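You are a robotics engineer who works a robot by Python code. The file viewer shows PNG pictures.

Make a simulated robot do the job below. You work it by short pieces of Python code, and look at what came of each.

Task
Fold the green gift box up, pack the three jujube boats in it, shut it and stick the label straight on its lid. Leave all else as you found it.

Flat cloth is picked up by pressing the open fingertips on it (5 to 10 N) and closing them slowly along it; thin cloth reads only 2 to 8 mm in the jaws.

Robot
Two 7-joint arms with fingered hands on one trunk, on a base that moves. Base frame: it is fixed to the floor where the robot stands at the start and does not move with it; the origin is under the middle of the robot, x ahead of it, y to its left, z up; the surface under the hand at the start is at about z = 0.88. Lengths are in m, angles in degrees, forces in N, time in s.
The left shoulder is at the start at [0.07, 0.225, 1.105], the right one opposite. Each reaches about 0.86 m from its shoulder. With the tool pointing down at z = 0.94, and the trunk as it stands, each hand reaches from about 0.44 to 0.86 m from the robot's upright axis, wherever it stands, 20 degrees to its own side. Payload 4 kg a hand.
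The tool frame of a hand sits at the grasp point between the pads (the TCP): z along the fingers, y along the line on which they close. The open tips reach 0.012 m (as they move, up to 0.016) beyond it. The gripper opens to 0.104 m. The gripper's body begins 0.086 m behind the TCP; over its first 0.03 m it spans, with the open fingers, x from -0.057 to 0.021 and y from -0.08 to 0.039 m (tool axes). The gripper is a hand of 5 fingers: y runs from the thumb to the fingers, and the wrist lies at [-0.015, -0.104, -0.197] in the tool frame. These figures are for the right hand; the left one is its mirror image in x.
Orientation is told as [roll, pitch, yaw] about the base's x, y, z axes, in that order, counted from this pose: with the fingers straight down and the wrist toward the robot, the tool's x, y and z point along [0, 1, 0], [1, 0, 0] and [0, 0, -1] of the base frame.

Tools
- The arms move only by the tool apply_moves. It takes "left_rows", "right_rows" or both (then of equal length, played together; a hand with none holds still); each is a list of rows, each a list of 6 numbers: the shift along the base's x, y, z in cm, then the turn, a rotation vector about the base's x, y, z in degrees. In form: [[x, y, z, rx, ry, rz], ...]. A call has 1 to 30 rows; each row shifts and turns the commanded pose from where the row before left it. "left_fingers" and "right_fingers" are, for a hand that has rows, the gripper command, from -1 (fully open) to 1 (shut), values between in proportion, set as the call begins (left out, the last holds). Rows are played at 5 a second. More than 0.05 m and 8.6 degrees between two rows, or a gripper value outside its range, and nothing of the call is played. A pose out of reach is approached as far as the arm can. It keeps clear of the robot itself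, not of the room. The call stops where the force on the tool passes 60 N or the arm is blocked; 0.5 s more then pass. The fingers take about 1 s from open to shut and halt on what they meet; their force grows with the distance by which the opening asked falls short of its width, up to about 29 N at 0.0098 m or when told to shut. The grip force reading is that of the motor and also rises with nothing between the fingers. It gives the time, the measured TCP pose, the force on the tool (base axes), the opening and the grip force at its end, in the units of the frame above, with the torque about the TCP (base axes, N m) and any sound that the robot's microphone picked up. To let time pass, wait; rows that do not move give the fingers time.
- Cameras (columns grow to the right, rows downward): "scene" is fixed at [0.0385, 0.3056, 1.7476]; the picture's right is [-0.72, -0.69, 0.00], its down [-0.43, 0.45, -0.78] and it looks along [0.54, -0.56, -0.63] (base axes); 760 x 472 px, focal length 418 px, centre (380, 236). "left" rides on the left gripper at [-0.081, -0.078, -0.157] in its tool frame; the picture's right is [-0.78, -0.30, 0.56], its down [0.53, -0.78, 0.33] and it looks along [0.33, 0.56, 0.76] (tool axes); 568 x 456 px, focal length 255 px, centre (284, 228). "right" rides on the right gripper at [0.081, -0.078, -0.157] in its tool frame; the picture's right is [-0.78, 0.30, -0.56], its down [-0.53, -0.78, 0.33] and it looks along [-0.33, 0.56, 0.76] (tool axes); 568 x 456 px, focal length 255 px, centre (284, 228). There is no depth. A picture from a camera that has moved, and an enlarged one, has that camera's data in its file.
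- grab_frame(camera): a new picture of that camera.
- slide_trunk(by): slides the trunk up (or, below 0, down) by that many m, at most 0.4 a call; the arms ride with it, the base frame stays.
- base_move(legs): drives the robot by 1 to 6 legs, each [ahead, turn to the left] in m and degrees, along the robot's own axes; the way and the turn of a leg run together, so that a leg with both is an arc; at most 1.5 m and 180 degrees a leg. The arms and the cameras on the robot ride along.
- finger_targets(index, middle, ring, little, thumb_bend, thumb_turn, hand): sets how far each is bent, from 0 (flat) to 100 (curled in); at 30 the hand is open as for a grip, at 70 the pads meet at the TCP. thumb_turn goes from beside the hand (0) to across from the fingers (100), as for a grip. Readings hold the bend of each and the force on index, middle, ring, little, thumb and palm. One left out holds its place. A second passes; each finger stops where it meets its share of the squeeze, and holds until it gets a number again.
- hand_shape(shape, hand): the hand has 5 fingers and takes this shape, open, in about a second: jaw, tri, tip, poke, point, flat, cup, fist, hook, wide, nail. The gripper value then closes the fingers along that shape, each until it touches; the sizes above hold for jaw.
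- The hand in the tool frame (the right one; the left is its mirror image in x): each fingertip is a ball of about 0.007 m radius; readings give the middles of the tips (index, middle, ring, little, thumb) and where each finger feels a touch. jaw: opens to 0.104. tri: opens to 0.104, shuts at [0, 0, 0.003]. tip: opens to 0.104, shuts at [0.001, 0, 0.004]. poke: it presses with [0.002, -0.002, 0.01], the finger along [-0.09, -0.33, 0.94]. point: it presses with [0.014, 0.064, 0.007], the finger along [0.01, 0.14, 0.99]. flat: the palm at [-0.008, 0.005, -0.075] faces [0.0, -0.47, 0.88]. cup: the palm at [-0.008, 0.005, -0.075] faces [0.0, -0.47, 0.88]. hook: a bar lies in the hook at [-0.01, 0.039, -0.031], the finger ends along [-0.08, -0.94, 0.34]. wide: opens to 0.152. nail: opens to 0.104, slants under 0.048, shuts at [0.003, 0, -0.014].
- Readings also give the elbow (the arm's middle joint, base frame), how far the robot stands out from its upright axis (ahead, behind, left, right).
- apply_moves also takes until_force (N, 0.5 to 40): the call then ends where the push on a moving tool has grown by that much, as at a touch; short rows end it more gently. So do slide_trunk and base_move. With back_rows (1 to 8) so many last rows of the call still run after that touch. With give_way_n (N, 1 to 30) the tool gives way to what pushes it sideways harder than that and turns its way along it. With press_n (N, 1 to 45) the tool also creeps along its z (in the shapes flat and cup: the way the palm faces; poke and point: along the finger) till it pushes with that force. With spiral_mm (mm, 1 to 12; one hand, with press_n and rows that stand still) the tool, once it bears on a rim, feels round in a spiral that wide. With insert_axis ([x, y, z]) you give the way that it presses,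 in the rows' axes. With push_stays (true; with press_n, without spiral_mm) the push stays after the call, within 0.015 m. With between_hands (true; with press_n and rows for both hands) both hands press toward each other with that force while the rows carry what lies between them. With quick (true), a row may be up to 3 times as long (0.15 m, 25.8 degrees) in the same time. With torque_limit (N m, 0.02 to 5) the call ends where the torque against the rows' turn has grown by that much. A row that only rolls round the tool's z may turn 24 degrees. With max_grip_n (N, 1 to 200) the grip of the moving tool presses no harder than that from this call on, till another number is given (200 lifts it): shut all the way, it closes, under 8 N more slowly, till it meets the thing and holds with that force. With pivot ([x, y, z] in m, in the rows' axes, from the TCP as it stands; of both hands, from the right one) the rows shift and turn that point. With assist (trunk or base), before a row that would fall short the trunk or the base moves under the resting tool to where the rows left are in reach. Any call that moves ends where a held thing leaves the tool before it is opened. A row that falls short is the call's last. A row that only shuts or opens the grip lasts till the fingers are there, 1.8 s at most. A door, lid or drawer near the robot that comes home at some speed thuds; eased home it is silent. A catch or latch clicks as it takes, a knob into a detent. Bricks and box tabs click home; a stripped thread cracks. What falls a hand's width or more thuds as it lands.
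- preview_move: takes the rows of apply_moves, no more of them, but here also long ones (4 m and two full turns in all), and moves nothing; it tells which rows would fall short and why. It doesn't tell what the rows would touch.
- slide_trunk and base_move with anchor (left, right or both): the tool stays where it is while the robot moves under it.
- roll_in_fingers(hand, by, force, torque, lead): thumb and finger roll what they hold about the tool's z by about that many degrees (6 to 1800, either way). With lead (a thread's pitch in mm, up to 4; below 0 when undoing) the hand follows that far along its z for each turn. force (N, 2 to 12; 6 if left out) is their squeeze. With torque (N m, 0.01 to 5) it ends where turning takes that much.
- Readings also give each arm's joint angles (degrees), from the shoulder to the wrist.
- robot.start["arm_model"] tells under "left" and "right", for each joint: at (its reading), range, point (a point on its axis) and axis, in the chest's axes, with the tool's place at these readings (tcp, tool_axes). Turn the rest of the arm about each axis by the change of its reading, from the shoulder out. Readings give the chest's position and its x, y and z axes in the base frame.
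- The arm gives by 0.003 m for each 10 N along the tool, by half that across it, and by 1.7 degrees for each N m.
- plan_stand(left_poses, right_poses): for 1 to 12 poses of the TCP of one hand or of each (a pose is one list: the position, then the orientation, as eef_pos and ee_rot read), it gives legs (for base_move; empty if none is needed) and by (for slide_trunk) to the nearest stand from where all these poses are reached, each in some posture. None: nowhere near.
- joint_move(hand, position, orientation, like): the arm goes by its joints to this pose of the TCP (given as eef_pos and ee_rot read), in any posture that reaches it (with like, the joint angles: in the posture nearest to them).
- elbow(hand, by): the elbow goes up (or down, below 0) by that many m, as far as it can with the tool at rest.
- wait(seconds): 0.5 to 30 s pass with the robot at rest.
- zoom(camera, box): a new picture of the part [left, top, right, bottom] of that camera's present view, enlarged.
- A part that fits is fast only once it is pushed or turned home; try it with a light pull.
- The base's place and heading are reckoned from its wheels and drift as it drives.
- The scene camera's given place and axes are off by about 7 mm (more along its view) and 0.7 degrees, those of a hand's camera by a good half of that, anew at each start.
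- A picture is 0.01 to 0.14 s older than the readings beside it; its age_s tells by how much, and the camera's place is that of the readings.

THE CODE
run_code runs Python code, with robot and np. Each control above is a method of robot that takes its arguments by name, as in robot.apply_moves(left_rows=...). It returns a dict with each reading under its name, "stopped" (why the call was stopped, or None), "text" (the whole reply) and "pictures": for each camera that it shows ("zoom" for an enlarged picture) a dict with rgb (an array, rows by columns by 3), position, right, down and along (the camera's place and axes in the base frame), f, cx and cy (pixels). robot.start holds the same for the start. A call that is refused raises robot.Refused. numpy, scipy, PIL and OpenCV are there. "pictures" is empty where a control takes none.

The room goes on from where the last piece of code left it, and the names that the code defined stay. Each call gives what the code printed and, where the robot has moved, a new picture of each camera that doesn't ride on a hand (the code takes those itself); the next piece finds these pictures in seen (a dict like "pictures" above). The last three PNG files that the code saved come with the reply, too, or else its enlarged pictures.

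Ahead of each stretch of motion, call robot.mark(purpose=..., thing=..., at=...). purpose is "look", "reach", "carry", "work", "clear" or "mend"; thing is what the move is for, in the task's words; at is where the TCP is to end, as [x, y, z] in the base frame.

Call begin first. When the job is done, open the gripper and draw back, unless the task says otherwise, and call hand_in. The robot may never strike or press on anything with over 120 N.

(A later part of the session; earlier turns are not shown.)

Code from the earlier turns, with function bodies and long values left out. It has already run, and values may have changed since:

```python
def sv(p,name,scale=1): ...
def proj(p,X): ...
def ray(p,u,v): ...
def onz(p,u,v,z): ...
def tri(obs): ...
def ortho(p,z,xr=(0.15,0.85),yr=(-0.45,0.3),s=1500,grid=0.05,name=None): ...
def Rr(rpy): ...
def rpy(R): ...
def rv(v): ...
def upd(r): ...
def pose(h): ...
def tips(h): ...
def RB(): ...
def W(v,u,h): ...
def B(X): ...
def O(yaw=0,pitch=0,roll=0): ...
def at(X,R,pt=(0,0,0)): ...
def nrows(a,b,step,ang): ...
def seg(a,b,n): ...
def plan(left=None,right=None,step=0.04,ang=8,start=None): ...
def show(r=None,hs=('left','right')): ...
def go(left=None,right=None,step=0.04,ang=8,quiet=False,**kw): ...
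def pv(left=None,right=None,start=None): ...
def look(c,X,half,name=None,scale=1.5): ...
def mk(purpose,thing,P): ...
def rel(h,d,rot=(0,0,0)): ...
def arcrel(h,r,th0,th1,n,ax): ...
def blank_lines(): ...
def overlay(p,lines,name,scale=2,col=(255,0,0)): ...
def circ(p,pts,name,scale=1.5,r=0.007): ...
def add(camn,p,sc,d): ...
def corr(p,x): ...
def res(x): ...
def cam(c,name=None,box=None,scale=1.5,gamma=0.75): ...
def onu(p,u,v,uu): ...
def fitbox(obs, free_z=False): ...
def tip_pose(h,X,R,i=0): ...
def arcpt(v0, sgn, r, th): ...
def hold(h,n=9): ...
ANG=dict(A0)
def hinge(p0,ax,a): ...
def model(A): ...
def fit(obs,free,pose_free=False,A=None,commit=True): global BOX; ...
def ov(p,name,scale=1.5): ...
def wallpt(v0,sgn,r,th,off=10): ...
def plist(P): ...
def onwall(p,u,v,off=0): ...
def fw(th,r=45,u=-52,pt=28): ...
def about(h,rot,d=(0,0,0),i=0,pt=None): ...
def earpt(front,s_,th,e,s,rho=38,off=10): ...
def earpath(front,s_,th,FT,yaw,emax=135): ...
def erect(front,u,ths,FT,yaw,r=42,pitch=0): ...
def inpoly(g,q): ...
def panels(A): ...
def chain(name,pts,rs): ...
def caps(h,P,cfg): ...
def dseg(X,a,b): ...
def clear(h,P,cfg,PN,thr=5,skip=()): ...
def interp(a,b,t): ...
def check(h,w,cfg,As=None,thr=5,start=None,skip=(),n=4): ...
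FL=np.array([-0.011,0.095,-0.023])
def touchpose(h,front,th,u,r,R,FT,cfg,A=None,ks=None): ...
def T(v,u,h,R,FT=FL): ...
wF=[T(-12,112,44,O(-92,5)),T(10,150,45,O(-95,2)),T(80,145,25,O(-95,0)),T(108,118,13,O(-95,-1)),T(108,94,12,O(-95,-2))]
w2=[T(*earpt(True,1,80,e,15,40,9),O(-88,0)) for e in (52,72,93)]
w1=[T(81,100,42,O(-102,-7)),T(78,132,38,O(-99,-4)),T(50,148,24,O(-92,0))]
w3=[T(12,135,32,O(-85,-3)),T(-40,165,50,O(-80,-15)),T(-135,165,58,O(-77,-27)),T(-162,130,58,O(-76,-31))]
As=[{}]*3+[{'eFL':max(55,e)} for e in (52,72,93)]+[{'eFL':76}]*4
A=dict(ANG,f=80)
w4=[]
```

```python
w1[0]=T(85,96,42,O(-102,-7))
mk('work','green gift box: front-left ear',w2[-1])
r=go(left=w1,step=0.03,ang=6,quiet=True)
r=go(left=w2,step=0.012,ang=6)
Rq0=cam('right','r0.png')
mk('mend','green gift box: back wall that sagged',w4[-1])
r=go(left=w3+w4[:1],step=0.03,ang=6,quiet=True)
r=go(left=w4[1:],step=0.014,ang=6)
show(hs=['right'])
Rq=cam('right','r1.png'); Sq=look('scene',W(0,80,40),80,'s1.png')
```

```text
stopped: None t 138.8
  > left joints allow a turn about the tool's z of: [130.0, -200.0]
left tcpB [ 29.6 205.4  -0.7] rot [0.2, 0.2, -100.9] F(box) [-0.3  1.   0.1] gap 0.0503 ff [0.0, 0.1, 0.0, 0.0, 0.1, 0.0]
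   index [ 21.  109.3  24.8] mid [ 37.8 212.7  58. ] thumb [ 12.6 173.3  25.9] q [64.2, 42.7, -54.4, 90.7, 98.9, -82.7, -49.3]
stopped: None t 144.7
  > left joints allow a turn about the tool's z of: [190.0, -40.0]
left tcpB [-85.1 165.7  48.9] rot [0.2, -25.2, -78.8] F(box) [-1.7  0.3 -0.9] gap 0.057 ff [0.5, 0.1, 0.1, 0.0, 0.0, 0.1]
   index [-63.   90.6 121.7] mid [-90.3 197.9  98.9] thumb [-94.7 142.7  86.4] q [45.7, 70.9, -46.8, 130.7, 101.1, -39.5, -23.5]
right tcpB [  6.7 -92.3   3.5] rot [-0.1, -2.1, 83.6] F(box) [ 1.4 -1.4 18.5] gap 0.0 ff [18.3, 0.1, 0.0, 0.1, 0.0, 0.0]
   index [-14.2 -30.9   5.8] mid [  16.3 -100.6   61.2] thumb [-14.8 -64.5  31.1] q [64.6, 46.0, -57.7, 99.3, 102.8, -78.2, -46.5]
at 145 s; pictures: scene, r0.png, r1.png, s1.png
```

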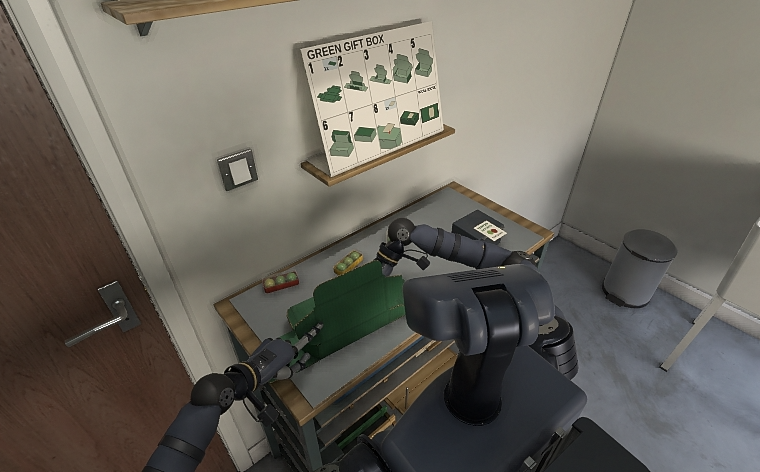

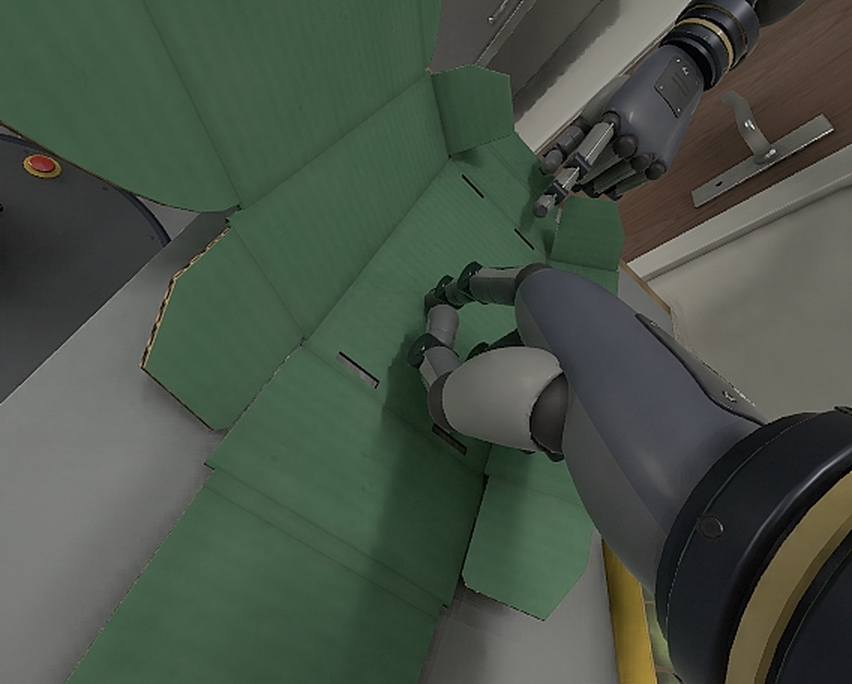

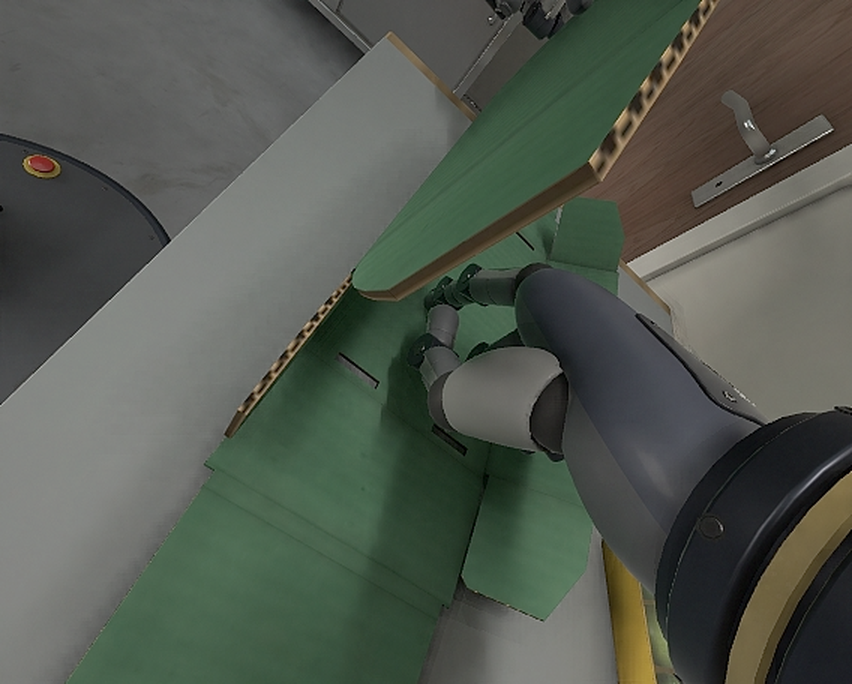

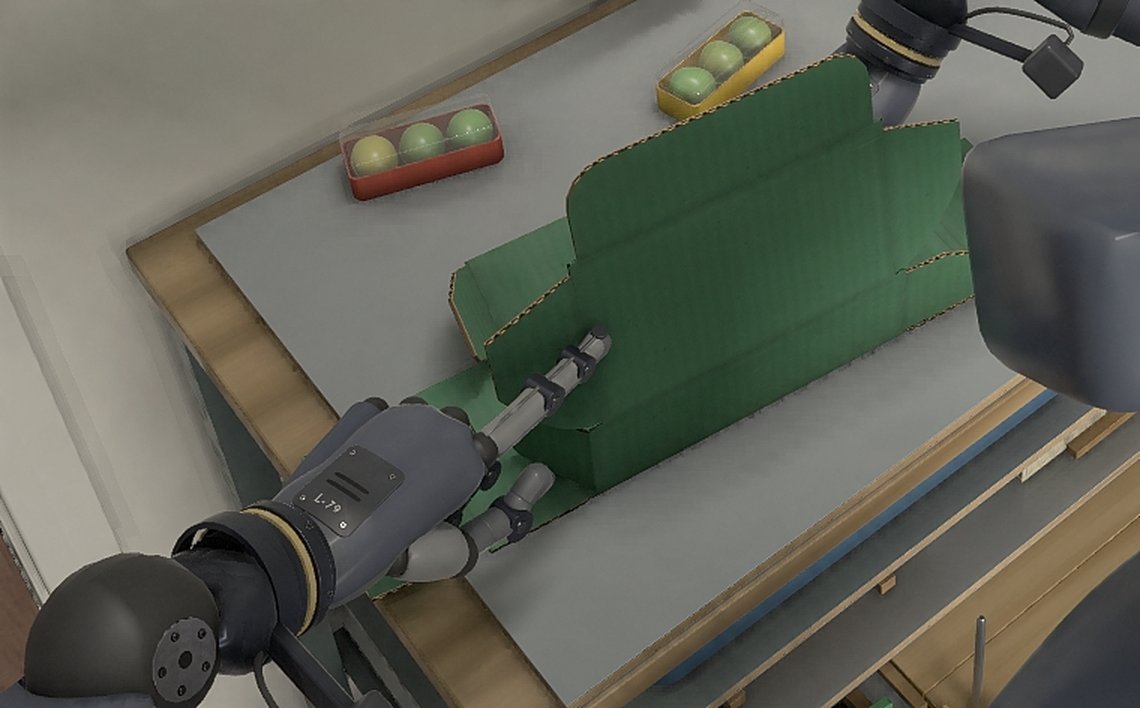

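```python
ANG.update(f=37,b=90)
for s in (2,4,8):
    r=upd(robot.wait(seconds=s))
    print(r['t'],np.round(np.array(r.get('left_mean force',r['left_ft_force']))@RB(),2),np.round(np.array(r['left_torque'])@RB(),3),r['left_finger forces'],B(tips('left')[0]))
print(r['text'])
Lq=cam('left','l0.png')
```

```text
146.7 [-0.51 -0.01  0.32] [ 0.002 -0.01  -0.06 ] [0.9, 0.0, 0.0, 0.0, 0.0, 0.0] [-62.3  96.4 101.4]
150.9 [-0.56 -0.08  0.07] [-0.001 -0.041 -0.04 ] [0.3, 0.0, 0.1, 0.0, 0.0, 0.1] [-73.7  85.8 119.2]
159.0 [-0.46  0.05  0.02] [-0.04 -0.05 -0.02] [0.3, 0.0, 0.0, 0.1, 0.1, 0.0] [-70.4  87.3 124.1]
t: 159.0
left_eef_pos: [0.5481, 0.0404, 0.939]
left_ee_rot: [0.1, -25.3, -79.3]
left_ft_force: [-0.4, -0.6, 0.3]
left_mean force: [-0.44, 0.15, 0.02]
left_torque: [-0.05, -0.04, -0.02]
left_finger_gap: 0.0579
left_gripper_force: 0.4
left_shape: fingers
left_bend: [0.0, 100.0, 100.0, 100.0, 99.0, 87.0]
left_finger forces: [0.3, 0.0, 0.0, 0.1, 0.1, 0.0]
left_fingertips: [[-0.0182, 0.1028, -0.035], [0.0087, -0.0072, -0.0586], [0.0251, -0.0105, -0.0636], [0.0373, -0.0097, -0.0673], [-0.018, 0.0314, -0.0267]]
left_touch: [[-0.0118, 0.1047, -0.0339], -, -, -, -]
left_joint angles: [45.6, 70.8, -46.7, 130.4, 102.0, -39.7, -24.7]
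left_elbow: [0.3756, 0.483, 1.0271]
right_eef_pos: [0.5799, -0.2299, 0.8957]
right_ee_rot: [-0.1, -2.1, 83.6]
right_ft_force: [0.7, -2.3, 18.9]
right_mean force: [0.49, -1.86, 18.02]
right_still pressing with: 18
right_torque: [1.22, 0.17, 0.02]
right_finger_gap: 0.0
right_gripper_force: 0.1
right_shape: point
right_bend: [29.0, 100.0, 100.0, 100.0, 99.0, 87.0]
right_finger forces: [18.1, 0.1, 0.0, 0.1, 0.0, 0.0]
right_fingertips: [[0.0139, 0.0636, -0.0005], [-0.0087, -0.0072, -0.058], [-0.0247, -0.0087, -0.0635], [-0.037, -0.0104, -0.0676], [0.0182, 0.031, -0.0265]]
right_touch: [[0.0167, 0.0668, 0.0045], -, -, -, -]
right_joint angles: [64.6, 46.0, -57.8, 99.3, 102.8, -78.2, -46.5]
right_elbow: [0.3322, -0.5052, 1.0106]
trunk travel left (down, up): [-0.599, 0.341]
robot x, y, heading: [0.1225, -0.007, -10.1]
stands out: [0.567, 0.27, 0.607, 0.53]
chest position: [0.1181, -0.0097, 1.105]
chest axes: [[0.9846, -0.175, 0.0016], [0.175, 0.9846, -0.0001], [-0.0015, 0.0003, 1.0]]
at 159 s; pictures: scene, l0.png
```

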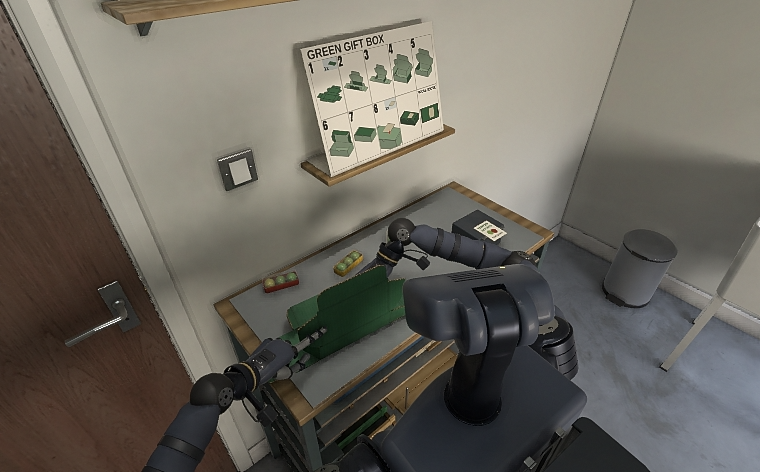

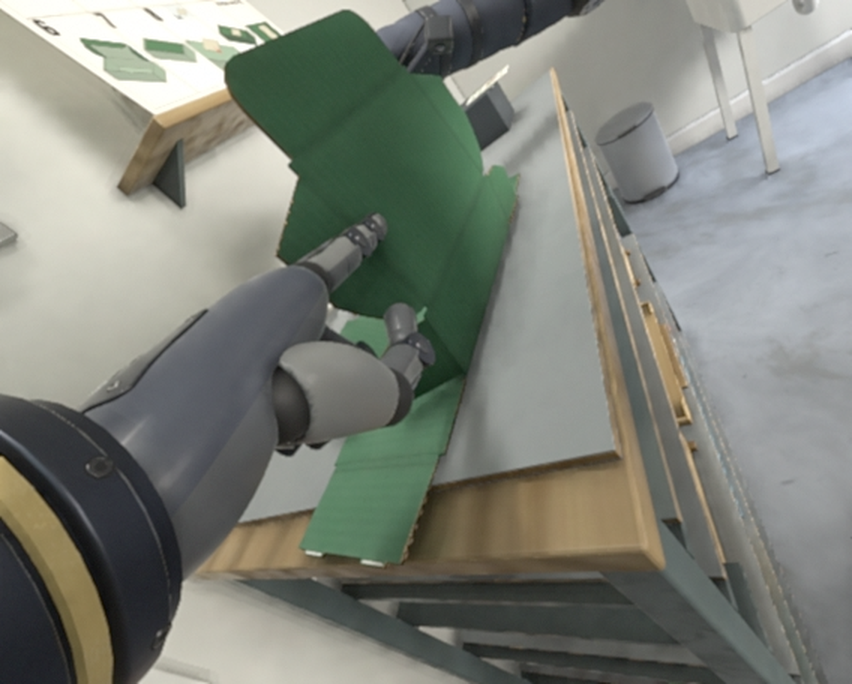

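```python
mk('clear','green gift box: back wall',w4[2])
r=go(left=[w4[3],w4[2]],step=0.006,ang=3)
Rq=cam('right','r1.png'); Sq=look('scene',W(0,80,40),80,'s1.png')
```

```text
stopped: None t 161.3
  > left joints allow a turn about the tool's z of: [180.0, -10.0]
left tcpB [-122.5  162.9   32.1] rot [-0.1, -29.9, -84.6] F(box) [-0.7  0.2 -0.3] gap 0.0505 ff [0.1, 0.0, 0.0, 0.0, 0.1, 0.0]
   index [-111.5   91.8  100.8] mid [-125.3  199.3   79.3] thumb [-135.2  144.    71. ] q [34.4, 76.3, -43.6, 133.3, 116.8, -33.3, -45.0]
at 161 s; pictures: scene, r1.png, s1.png
```

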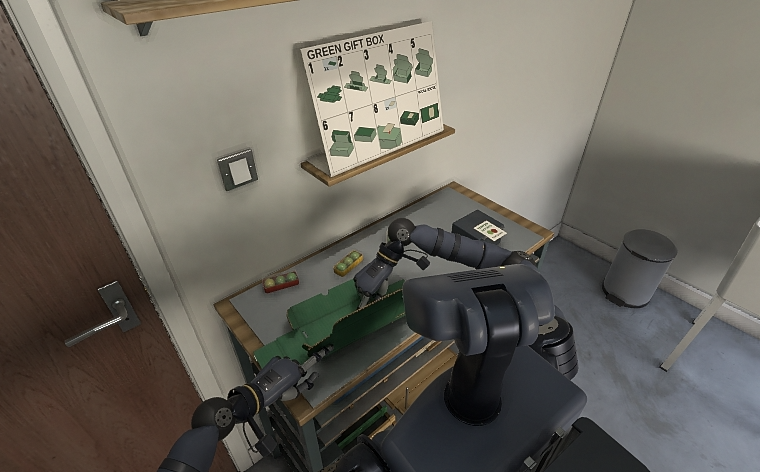

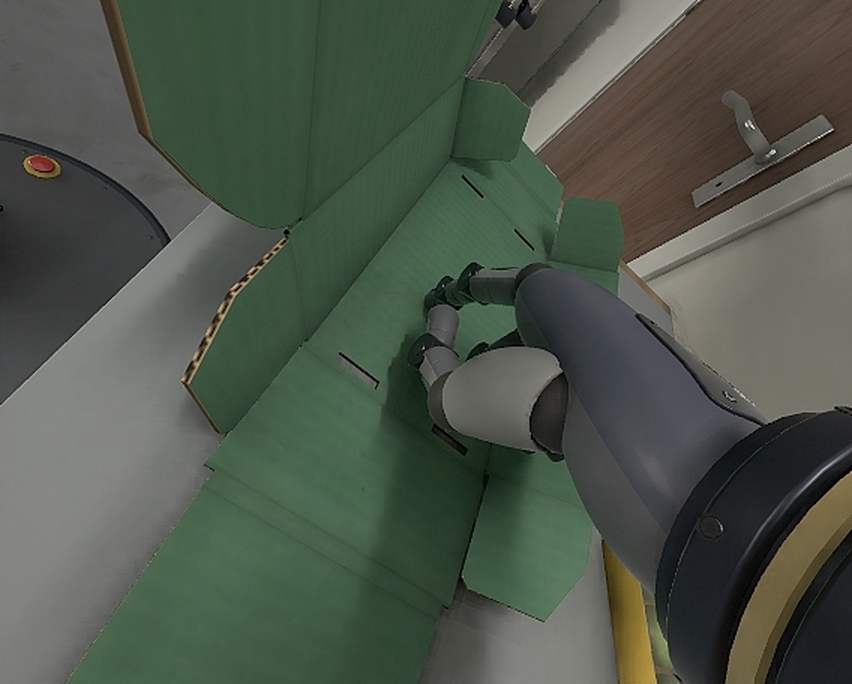

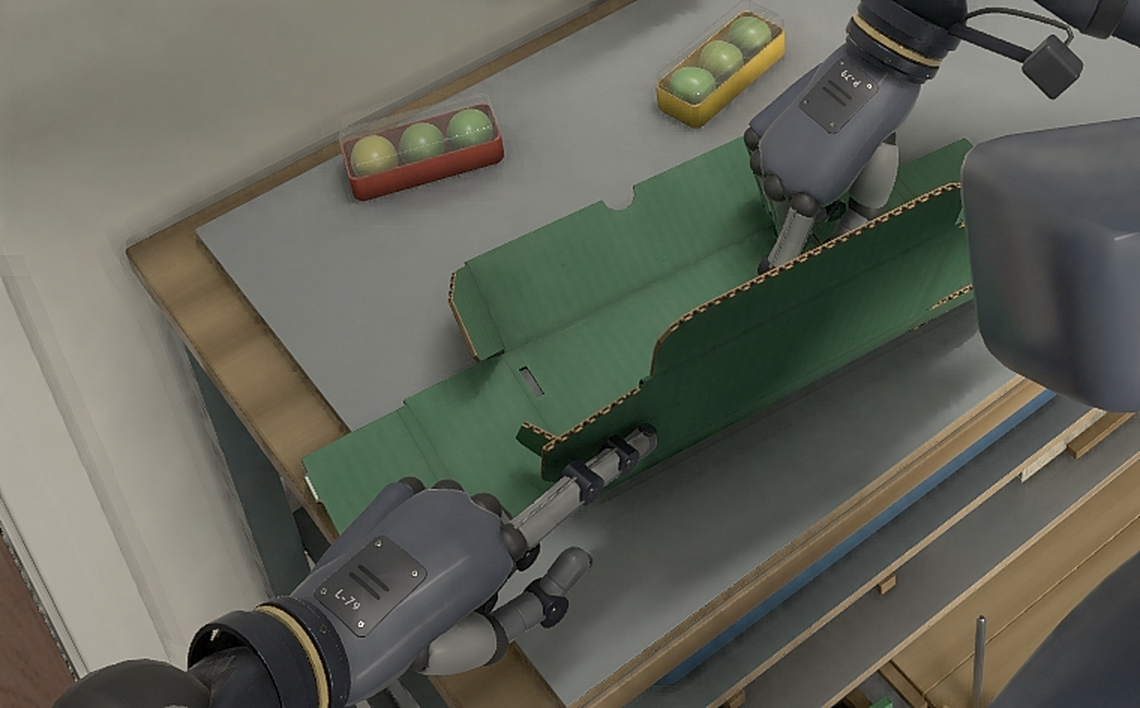

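```python
r=upd(robot.wait(seconds=4))
print(r['t'],np.round(np.array(r['left_mean force'])@RB(),2),r['left_finger forces'],B(tips('left')[0]),r['left_touch'])
ANG.update(b=62,eFL=55)
Rq=cam('right'); Sq=look('scene',W(0,80,40),80)
ov(Rq,'r1.png'); ov(Sq,'s1.png')
```

```text
Traceback (most recent call last):
  File "code82", line 3, in <module>
    print(r['t'],np.round(np.array(r['left_mean force'])@RB(),2),r['left_finger forces'],B(tips('left')[0]),r['left_touch'])
                                                                                                            ~^^^^^^^^^^^^^^
KeyError: 'left_touch'
at 165 s; pictures: scene
```

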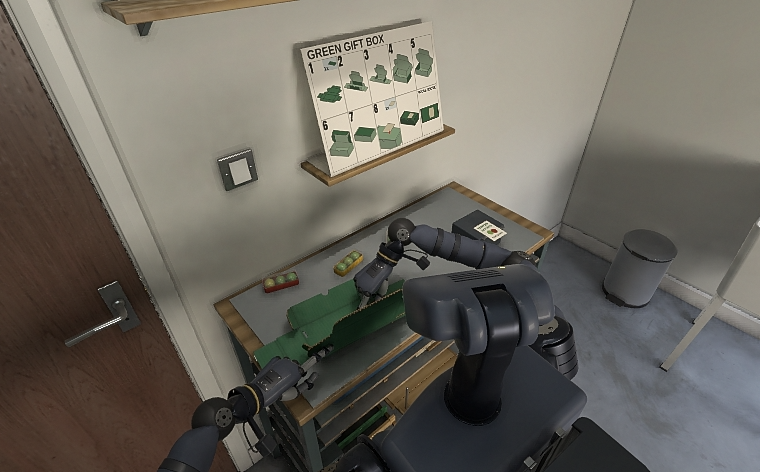

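```python
print(r['t'],np.round(np.array(r['left_mean force'])@RB(),2),r['left_finger forces'],B(tips('left')[0]))
ANG.update(b=62,eFL=55)
Rq=cam('right'); Sq=look('scene',W(0,80,40),80); Lq=cam('left')
ov(Rq,'r1.png'); ov(Sq,'s1.png'); ov(Lq,'l1.png')
```

```text
165.3 [-0.07  0.    0.08] [0.0, 0.1, 0.1, 0.1, 0.0, 0.1] [-110.4   93.5   99.9]
at 165 s; pictures: r1.png, s1.png, l1.png
```

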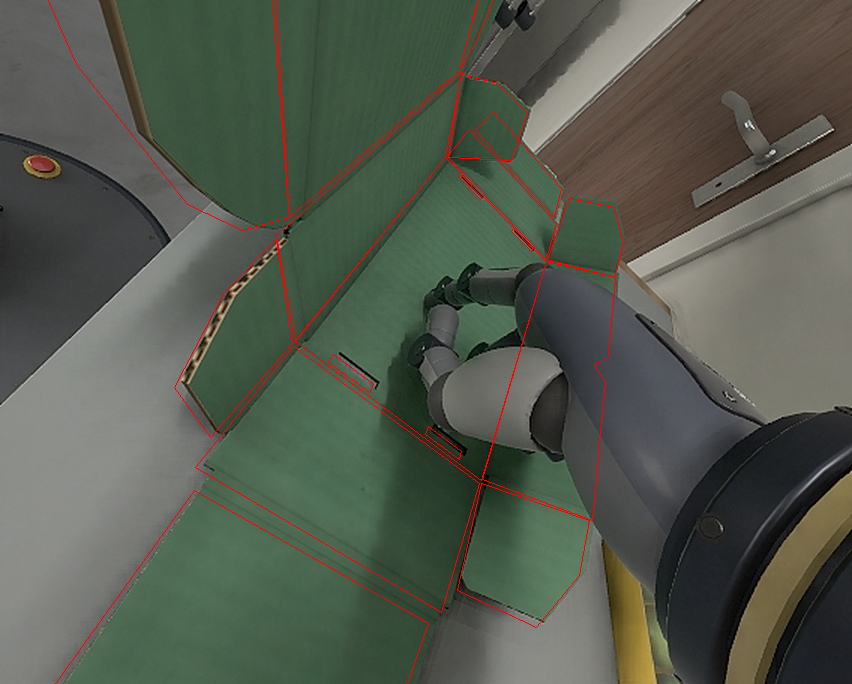

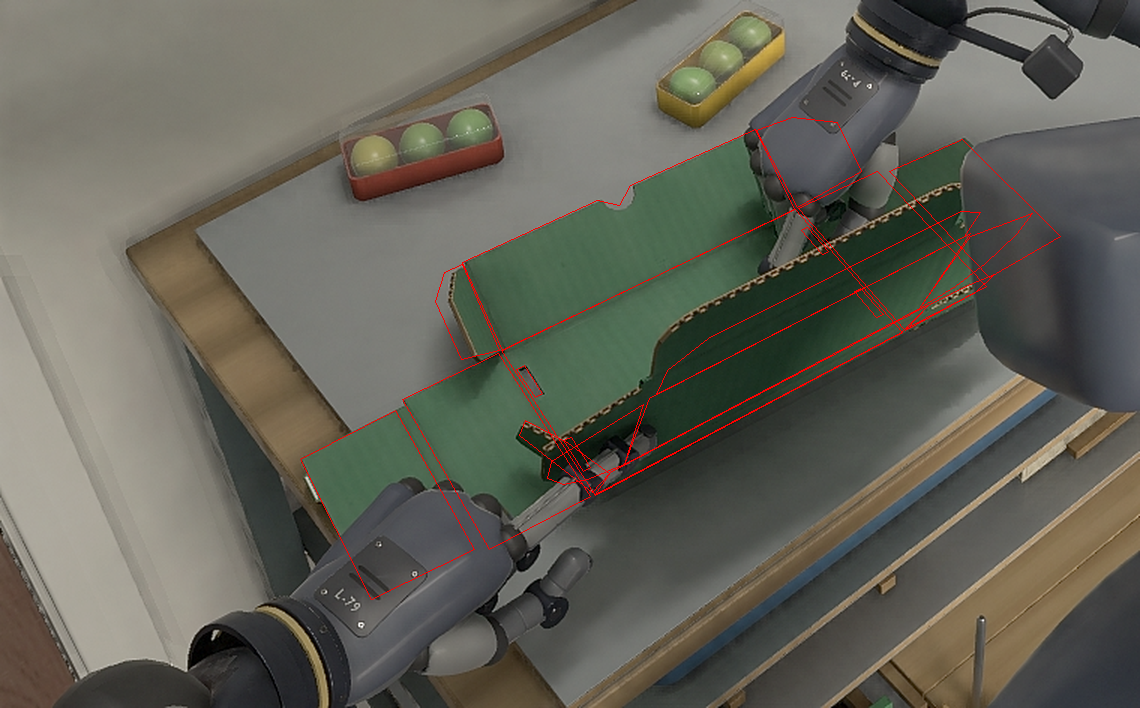

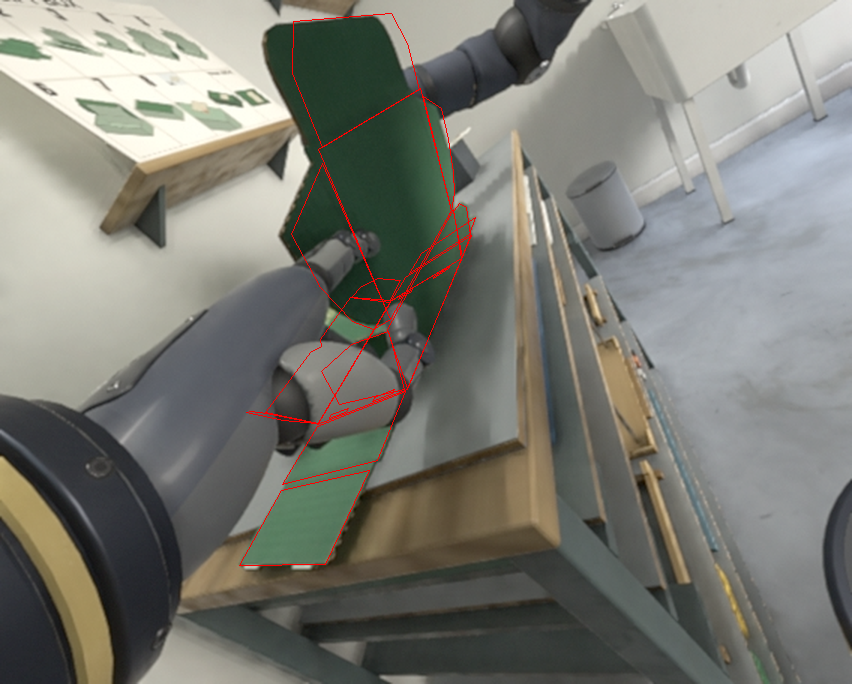

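```python
def sidept(s_,phi,r,off=8.5):
    t=np.radians(phi); return s_*(103.3+r*np.cos(t)+off*np.sin(t)), r*np.sin(t)-off*np.cos(t)-1.5
ANG.update(b=63,l=6,dL=10,t=12,eFL=62,eBL=64)
wa=[T(-120,160,92,O(-74,-29)),T(-70,245,40,O(-78,-28)),T(-38,246,-8,O(-80,-28)),T(-37,238,-16,O(-80,-28))]
check('left',wa[:2],'flat')
wb=[T(-37,231.5,-15,O(-80,-28)),T(-37,231,-2,O(-80,-28))]
wc=[];As=[]
for phi,r_,v,yw,pt in [(7,121,-36,-80,-28),(13,113,-33,-81,-27),(21,102,-28,-82,-25),(31,88,-22,-84,-21),(42,73,-16,-86,-16),(55,59,-12,-88,-11),(70,52,-10,-90,-8),(90,50,-10,-90,-6),(110,50,-10,-90,-4),(125,50,-10,-90,-2),(135,50,-10,-90,0)]:
    wc.append(T(v,*sidept(1,phi,r_),O(yw,pt))); As.append(dict(sL=phi,eFL=max(62,phi),eBL=max(64,phi))); print(phi,np.round(sidept(1,phi,r_),1))
check('left',wc,'flat',As,start=wb[-1],skip=('floor',))
r=pv(left=wa+wb+wc)
```

```text
0 {'tip-dL': 2.9}
1 {'thumb-table': -8.7}
7 [224.4   4.8]
13 [215.3  15.6]
21 [201.6  27.1]
31 [183.1  36.5]
42 [163.2  41. ]
55 [144.1  42. ]
70 [129.1  44.5]
90 [111.8  48.5]
110 [94.2 48.4]
125 [81.6 44.3]
135 [74.  39.9]
0 {'wrist-table': -10.9, 'mid-table': -32.8, 'ring-table': -28.9, 'little-table': -23.6, 'thumb-table': -49.0, 'index-table': -1.7, 'tip-inL': -2.9, 'tip-table': -4.3, 'index-inL': 4.3}
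1 {'wrist-table': -2.3, 'mid-table': -24.6, 'ring-table': -20.7, 'little-table': -15.4, 'thumb-table': -40.9, 'index-inL': -0.3, 'tip-inL': 0.6, 'tip-table': 3.5}
2 {'mid-table': -11.5, 'ring-table': -7.5, 'little-table': -2.1, 'thumb-table': -28.2, 'index-inL': -0.6, 'tip-inL': 0.9}
3 {'mid-table': 3.6, 'thumb-table': -13.8, 'index-inL': 0.3, 'tip-inL': 1.6}
4 {'thumb-table': 0.4, 'index-inL': 2.3, 'tip-inL': 1.3}
5 {'index-inL': 3.7, 'tip-outL': 1.0, 'tip-inL': 1.6}
6 {'tip-outL': 0.7, 'tip-inL': 4.3}
7 {'tip-outL': 0.3}
8 {'tip-outL': -0.3}
9 {'tip-outL': -0.5}
10 {'tip-outL': -0.6}
every row is in reach
left fingertips at the last pose, as now bent (base frame): [[0.597, -0.068, 0.932], [0.641, 0.028, 0.965], [0.657, 0.027, 0.97], [0.669, 0.025, 0.974], [0.606, -0.003, 0.934]]
at 165 s; pictures: scene
```

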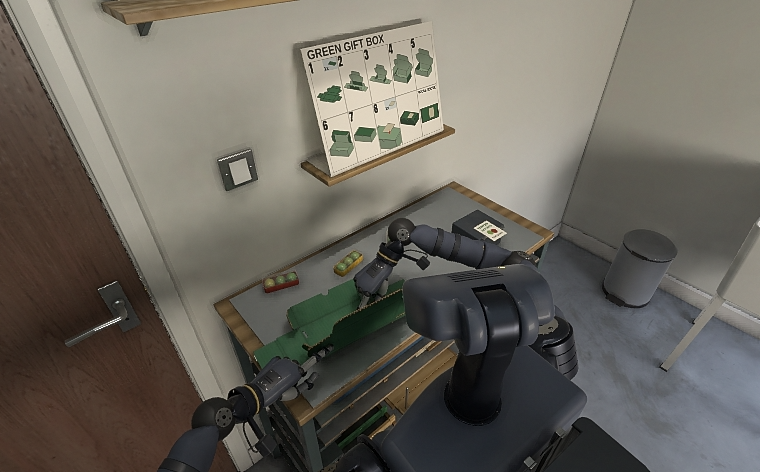

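```python
mk('reach','green gift box: left side flap',wa[-1])
r=go(left=wa,step=0.03,ang=6)
Rq=cam('right','r1.png'); Lq=look('left',W(-36,228,-5),70,'l1.png'); Sq=look('scene',W(-20,150,20),70,'s1.png')
```

```text
stopped: None t 167.8
  > left joints allow a turn about the tool's z of: [120.0, -50.0]
left tcpB [-40.7 310.9 -80.9] rot [0.1, -28.1, -92.7] F(box) [ 0.   0.3 -0.7] gap 0.0505 ff [0.0, 0.0, 0.0, 0.0, 0.1, 0.0]
   index [-39.5 236.9 -14.5] mid [-38.3 345.9 -32.5] thumb [-55.8 292.8 -42.5] q [30.3, 65.7, -41.5, 90.4, 135.2, -65.0, -87.5]
at 168 s; pictures: scene, r1.png, l1.png, s1.png
```

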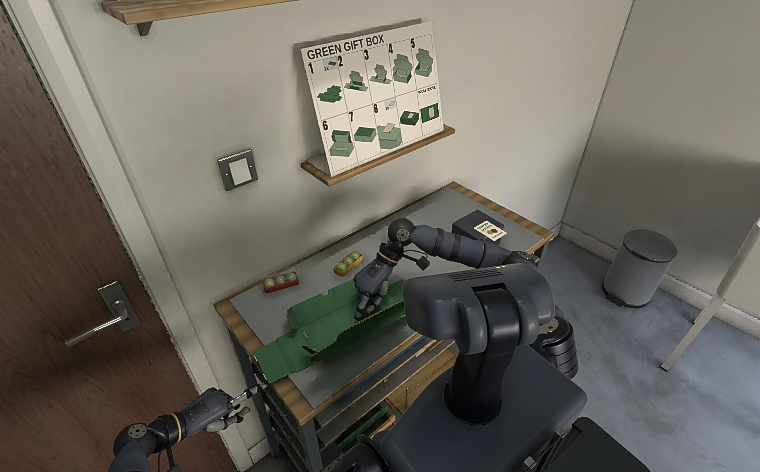

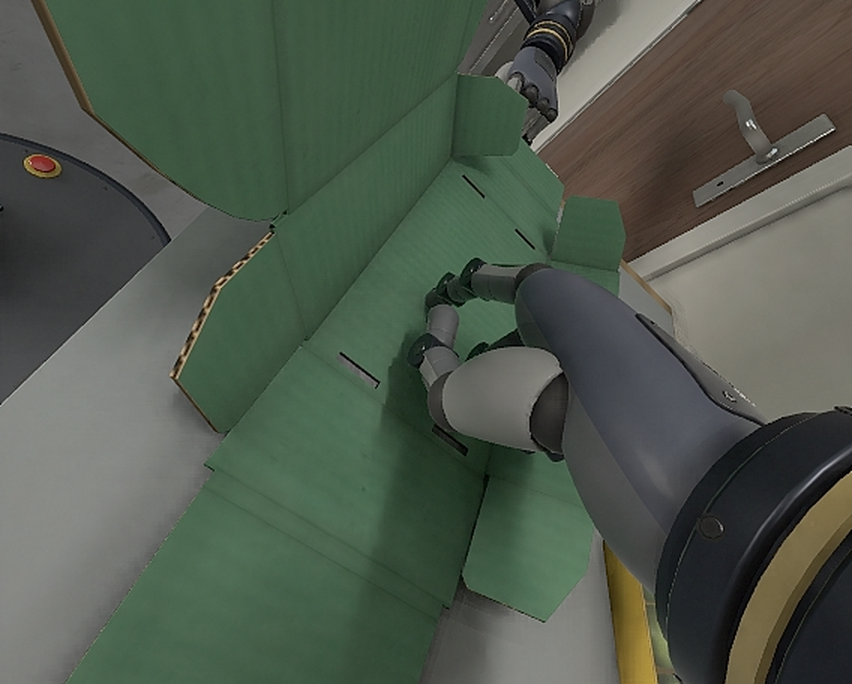

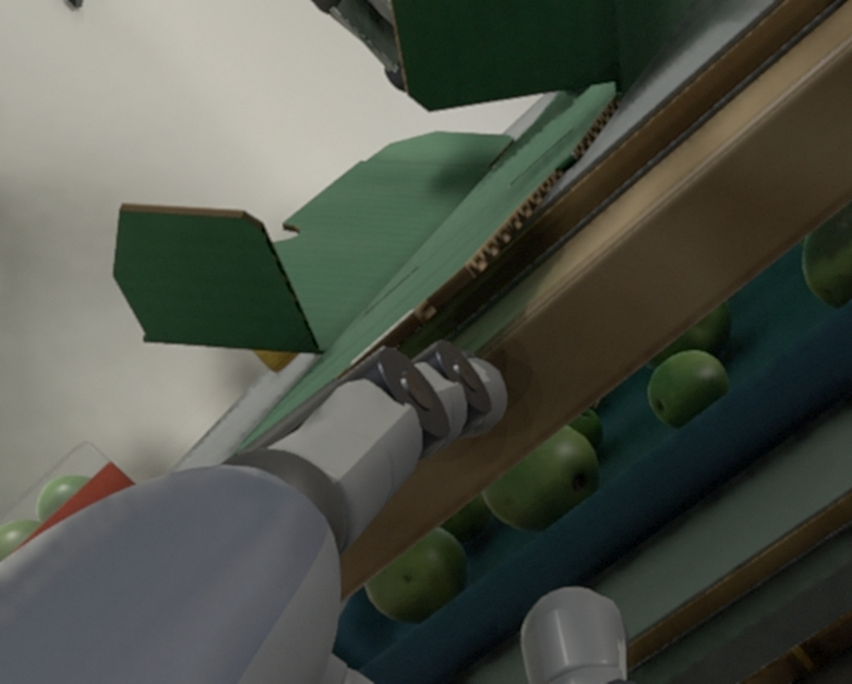

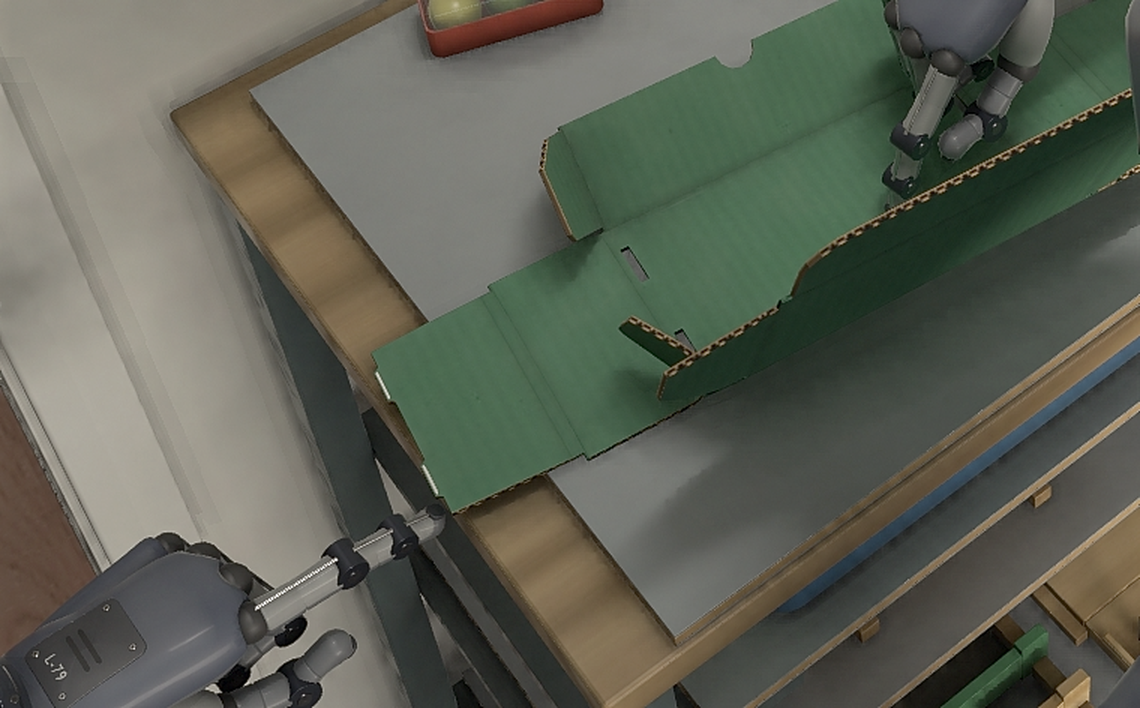

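```python
ANG.update(b=57)
mk('work','green gift box: left side flap',wc[1])
r=go(left=[T(-33,231.5,-15,O(-80,-28))],step=0.003,until_force=2)
r=go(left=[T(-33,231.3,-3,O(-80,-28)),T(-33,229,2,O(-80,-28)),T(-33,222,7,O(-80,-28))],step=0.005)
Lq=look('left',W(-36,215,5),70,'l1.png'); Sq=look('scene',W(-20,150,20),70,'s1.png')
```

```text
stopped: stopped in row 3 (left hand): the force on the tool changed by as much as was asked; the commanded pose now lies on the row's line, as far along as the tool got t 169.1
  > left joints allow a turn about the tool's z of: [120.0, -50.0]
  > stopped in row 3 (left hand): the force on the tool changed by as much as was asked; the commanded pose now lies on the row's line, as far along as the tool got
left tcpB [-35.6 305.4 -80.6] rot [0.1, -28.1, -93.1] F(box) [0.2 0.1 0.2] gap 0.0505 ff [0.1, 0.0, 0.1, 0.1, 0.0, 0.0]
   index [-33.8 231.2 -13.4] mid [-33.  340.4 -32.2] thumb [-50.8 287.4 -42.2] q [31.4, 64.4, -41.8, 89.6, 134.2, -65.6, -86.9]
stopped: None t 171.0
  > left joints allow a turn about the tool's z of: [120.0, -50.0]
left tcpB [-34.7 298.8 -60.3] rot [-0.2, -27.7, -92.9] F(box) [-0.7 -0.1 -1.1] gap 0.051 ff [0.4, 0.0, 0.0, 0.0, 0.0, 0.1]
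   index [-31.4 224.2   6.8] mid [-31.8 333.4 -11.8] thumb [-49.7 280.5 -22. ] q [33.0, 65.3, -41.4, 92.7, 133.4, -65.0, -82.7]
at 171 s; pictures: scene, l1.png, s1.png
```

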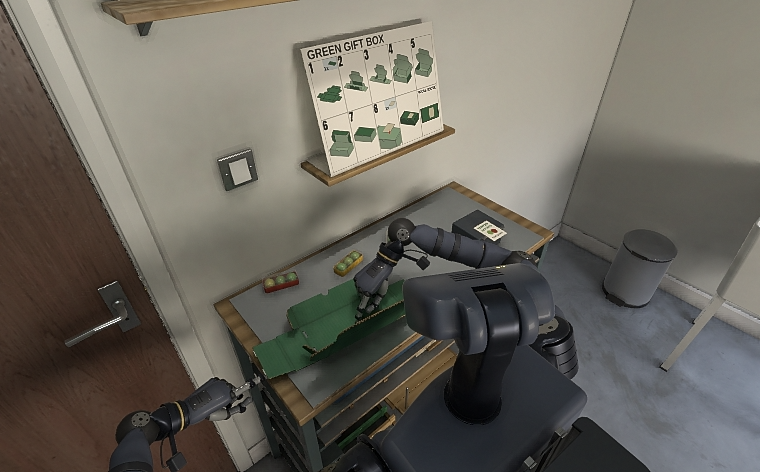

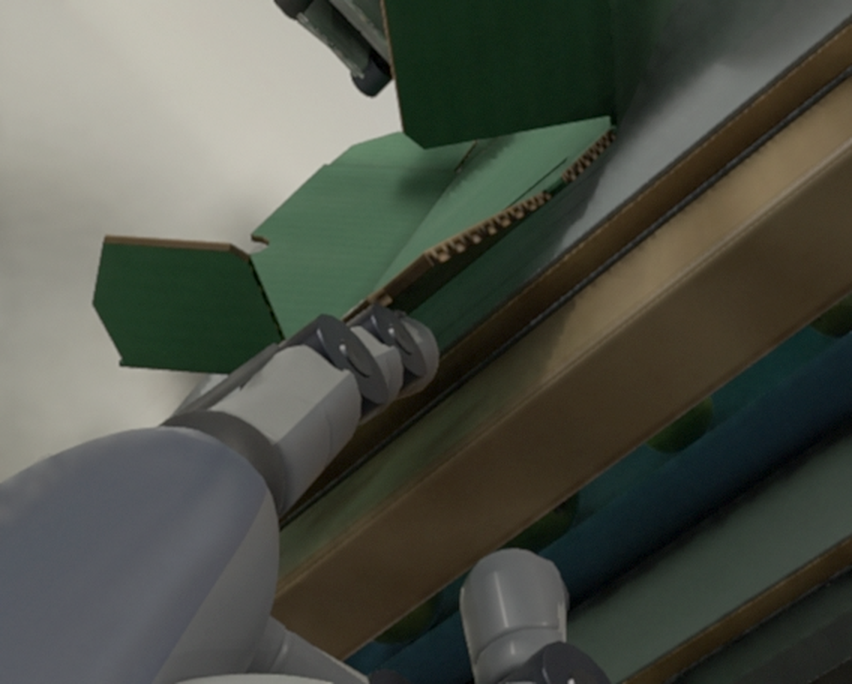

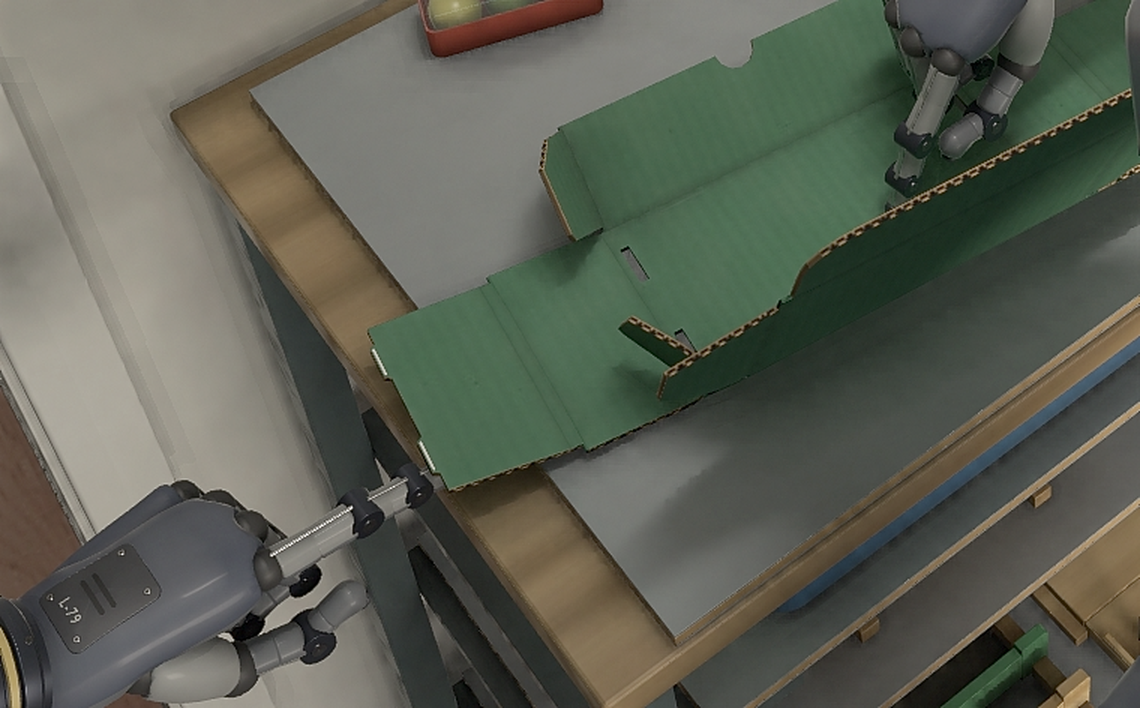

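```python
mk('work','green gift box: left side flap',wc[7])
r=go(left=wc[1:8]+[wc[7]]*3,step=0.012,ang=5)
print(np.round(np.array(r.get('left_mean force',[0,0,0]))@RB(),2))
Rq=cam('right','r1.png'); Lq=cam('left','l1.png'); Sq=look('scene',W(0,100,40),70,'s1.png')
```

```text
stopped: None t 175.0
  > left joints allow a turn about the tool's z of: [130.0, -200.0]
left tcpB [  0.3 200.3  20.4] rot [0.2, -7.5, -102.9] F(box) [-0.1  1.9  5.2] gap 0.051 ff [13.6, 0.1, 0.0, 0.0, 0.1, 0.1]
   index [-12.7 107.7  58.6] mid [  8.8 215.1  77.6] thumb [-17.8 172.6  50.9] q [63.2, 48.5, -54.0, 96.5, 108.4, -78.1, -51.3]
[-2.07  1.55  6.05]
at 175 s; pictures: scene, r1.png, l1.png, s1.png
```

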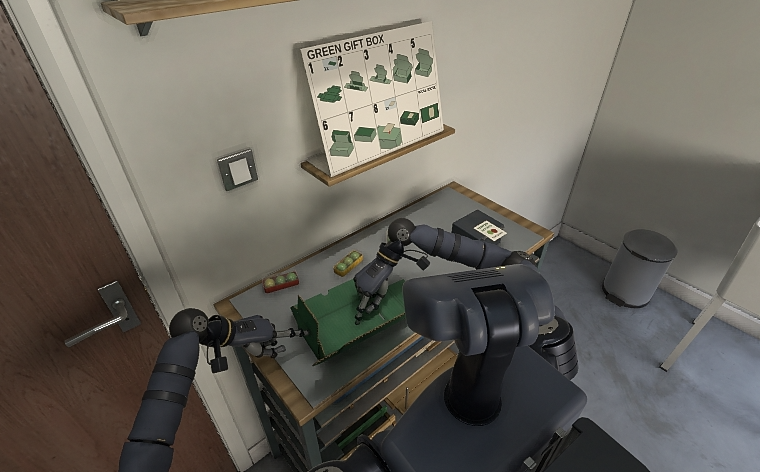

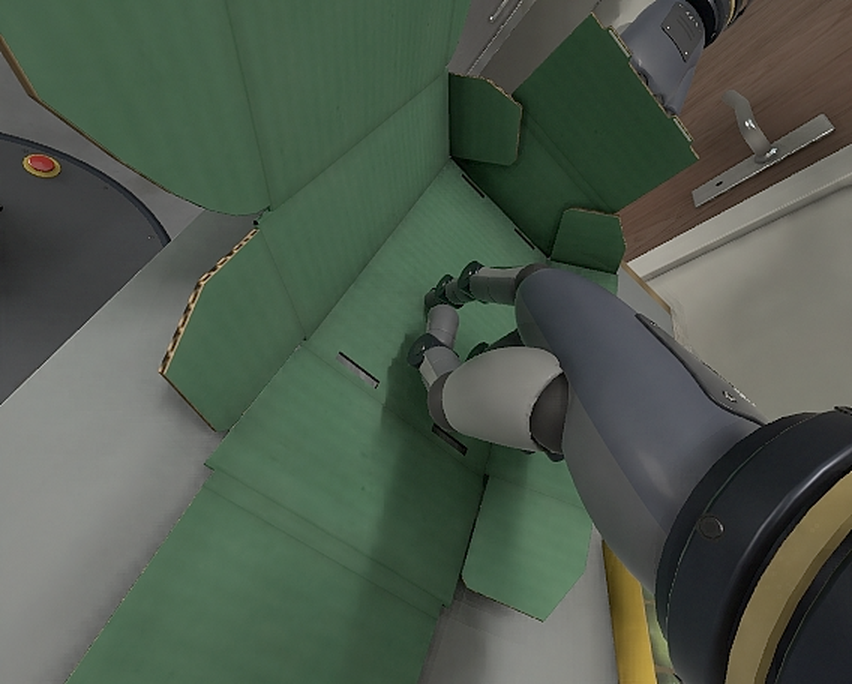

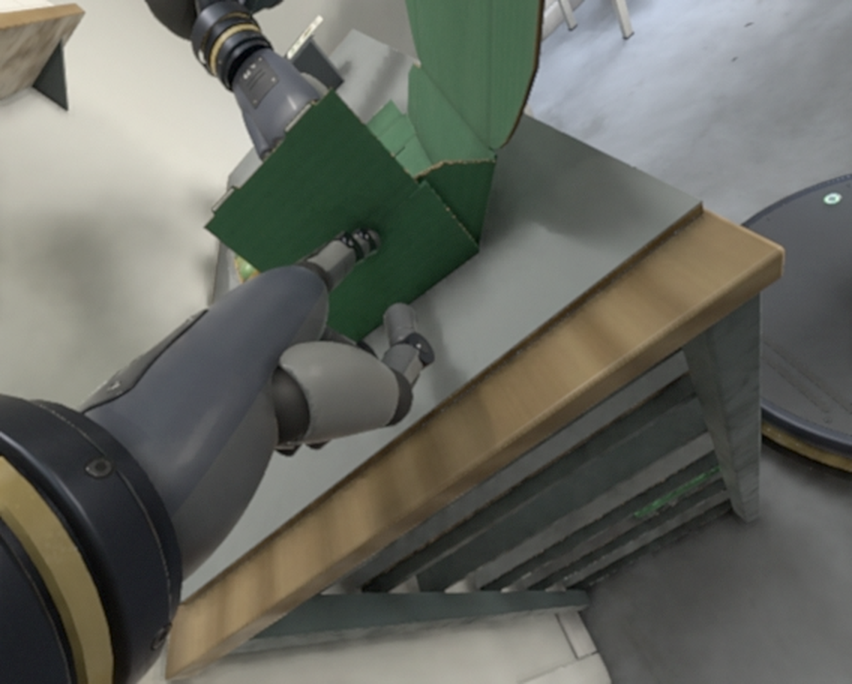

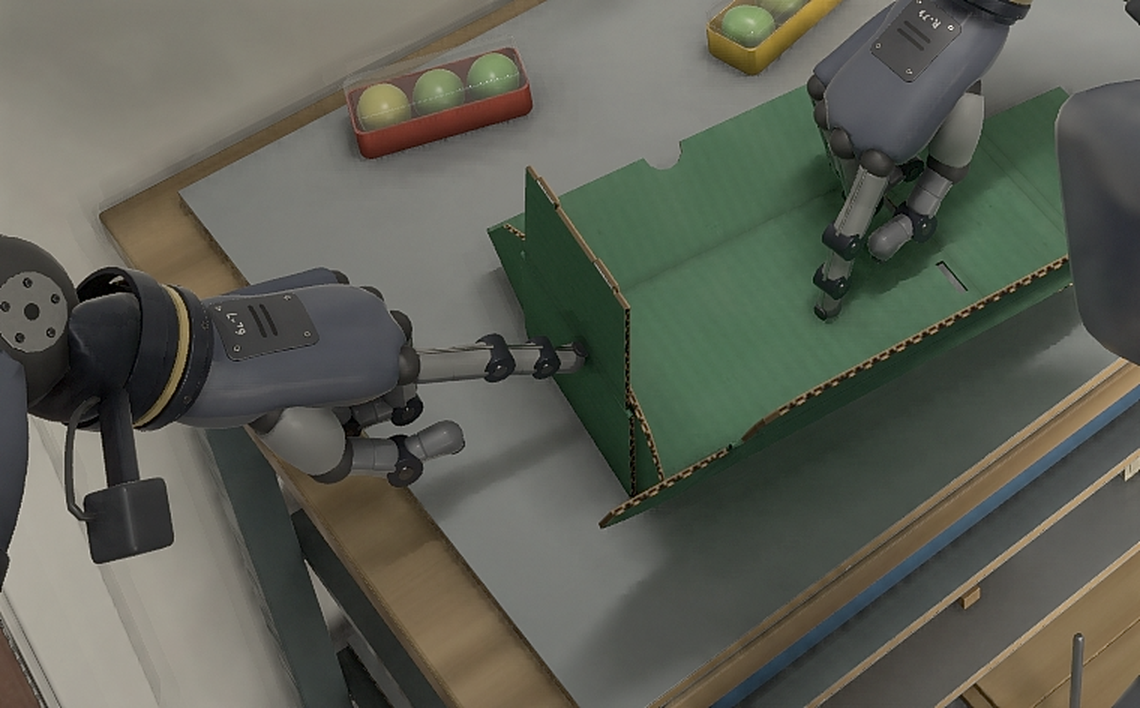

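```python
wd=[T(-10,*sidept(1,phi,55,7.5),O(-90,pt)) for phi,pt in ((100,-6),(112,-4),(124,-2))]
mk('work','green gift box: left side flap',wd[-1])
r=go(left=wd+[wd[-1]]*2,step=0.008,ang=5)
print(np.round(np.array(r.get('left_mean force',[0,0,0]))@RB(),2))
Rq=cam('right','r1.png'); Lq=cam('left','l1.png'); Sq=look('scene',W(0,100,40),70,'s1.png')
```

```text
stopped: None t 176.9
  > left joints allow a turn about the tool's z of: [140.0, -220.0]
left tcpB [-1.000e-01  1.742e+02  2.070e+01] rot [-0.1, -2.0, -103.3] F(box) [-3.3  1.   5.5] gap 0.0503 ff [12.2, 0.0, 0.0, 0.0, 0.0, 0.1]
   index [-12.6  79.1  48.2] mid [  8.8 183.3  79. ] thumb [-18.2 143.8  48.5] q [66.7, 43.8, -57.3, 97.7, 102.8, -79.8, -44.4]
[-1.7   1.14  4.84]
at 177 s; pictures: scene, r1.png, l1.png, s1.png
```

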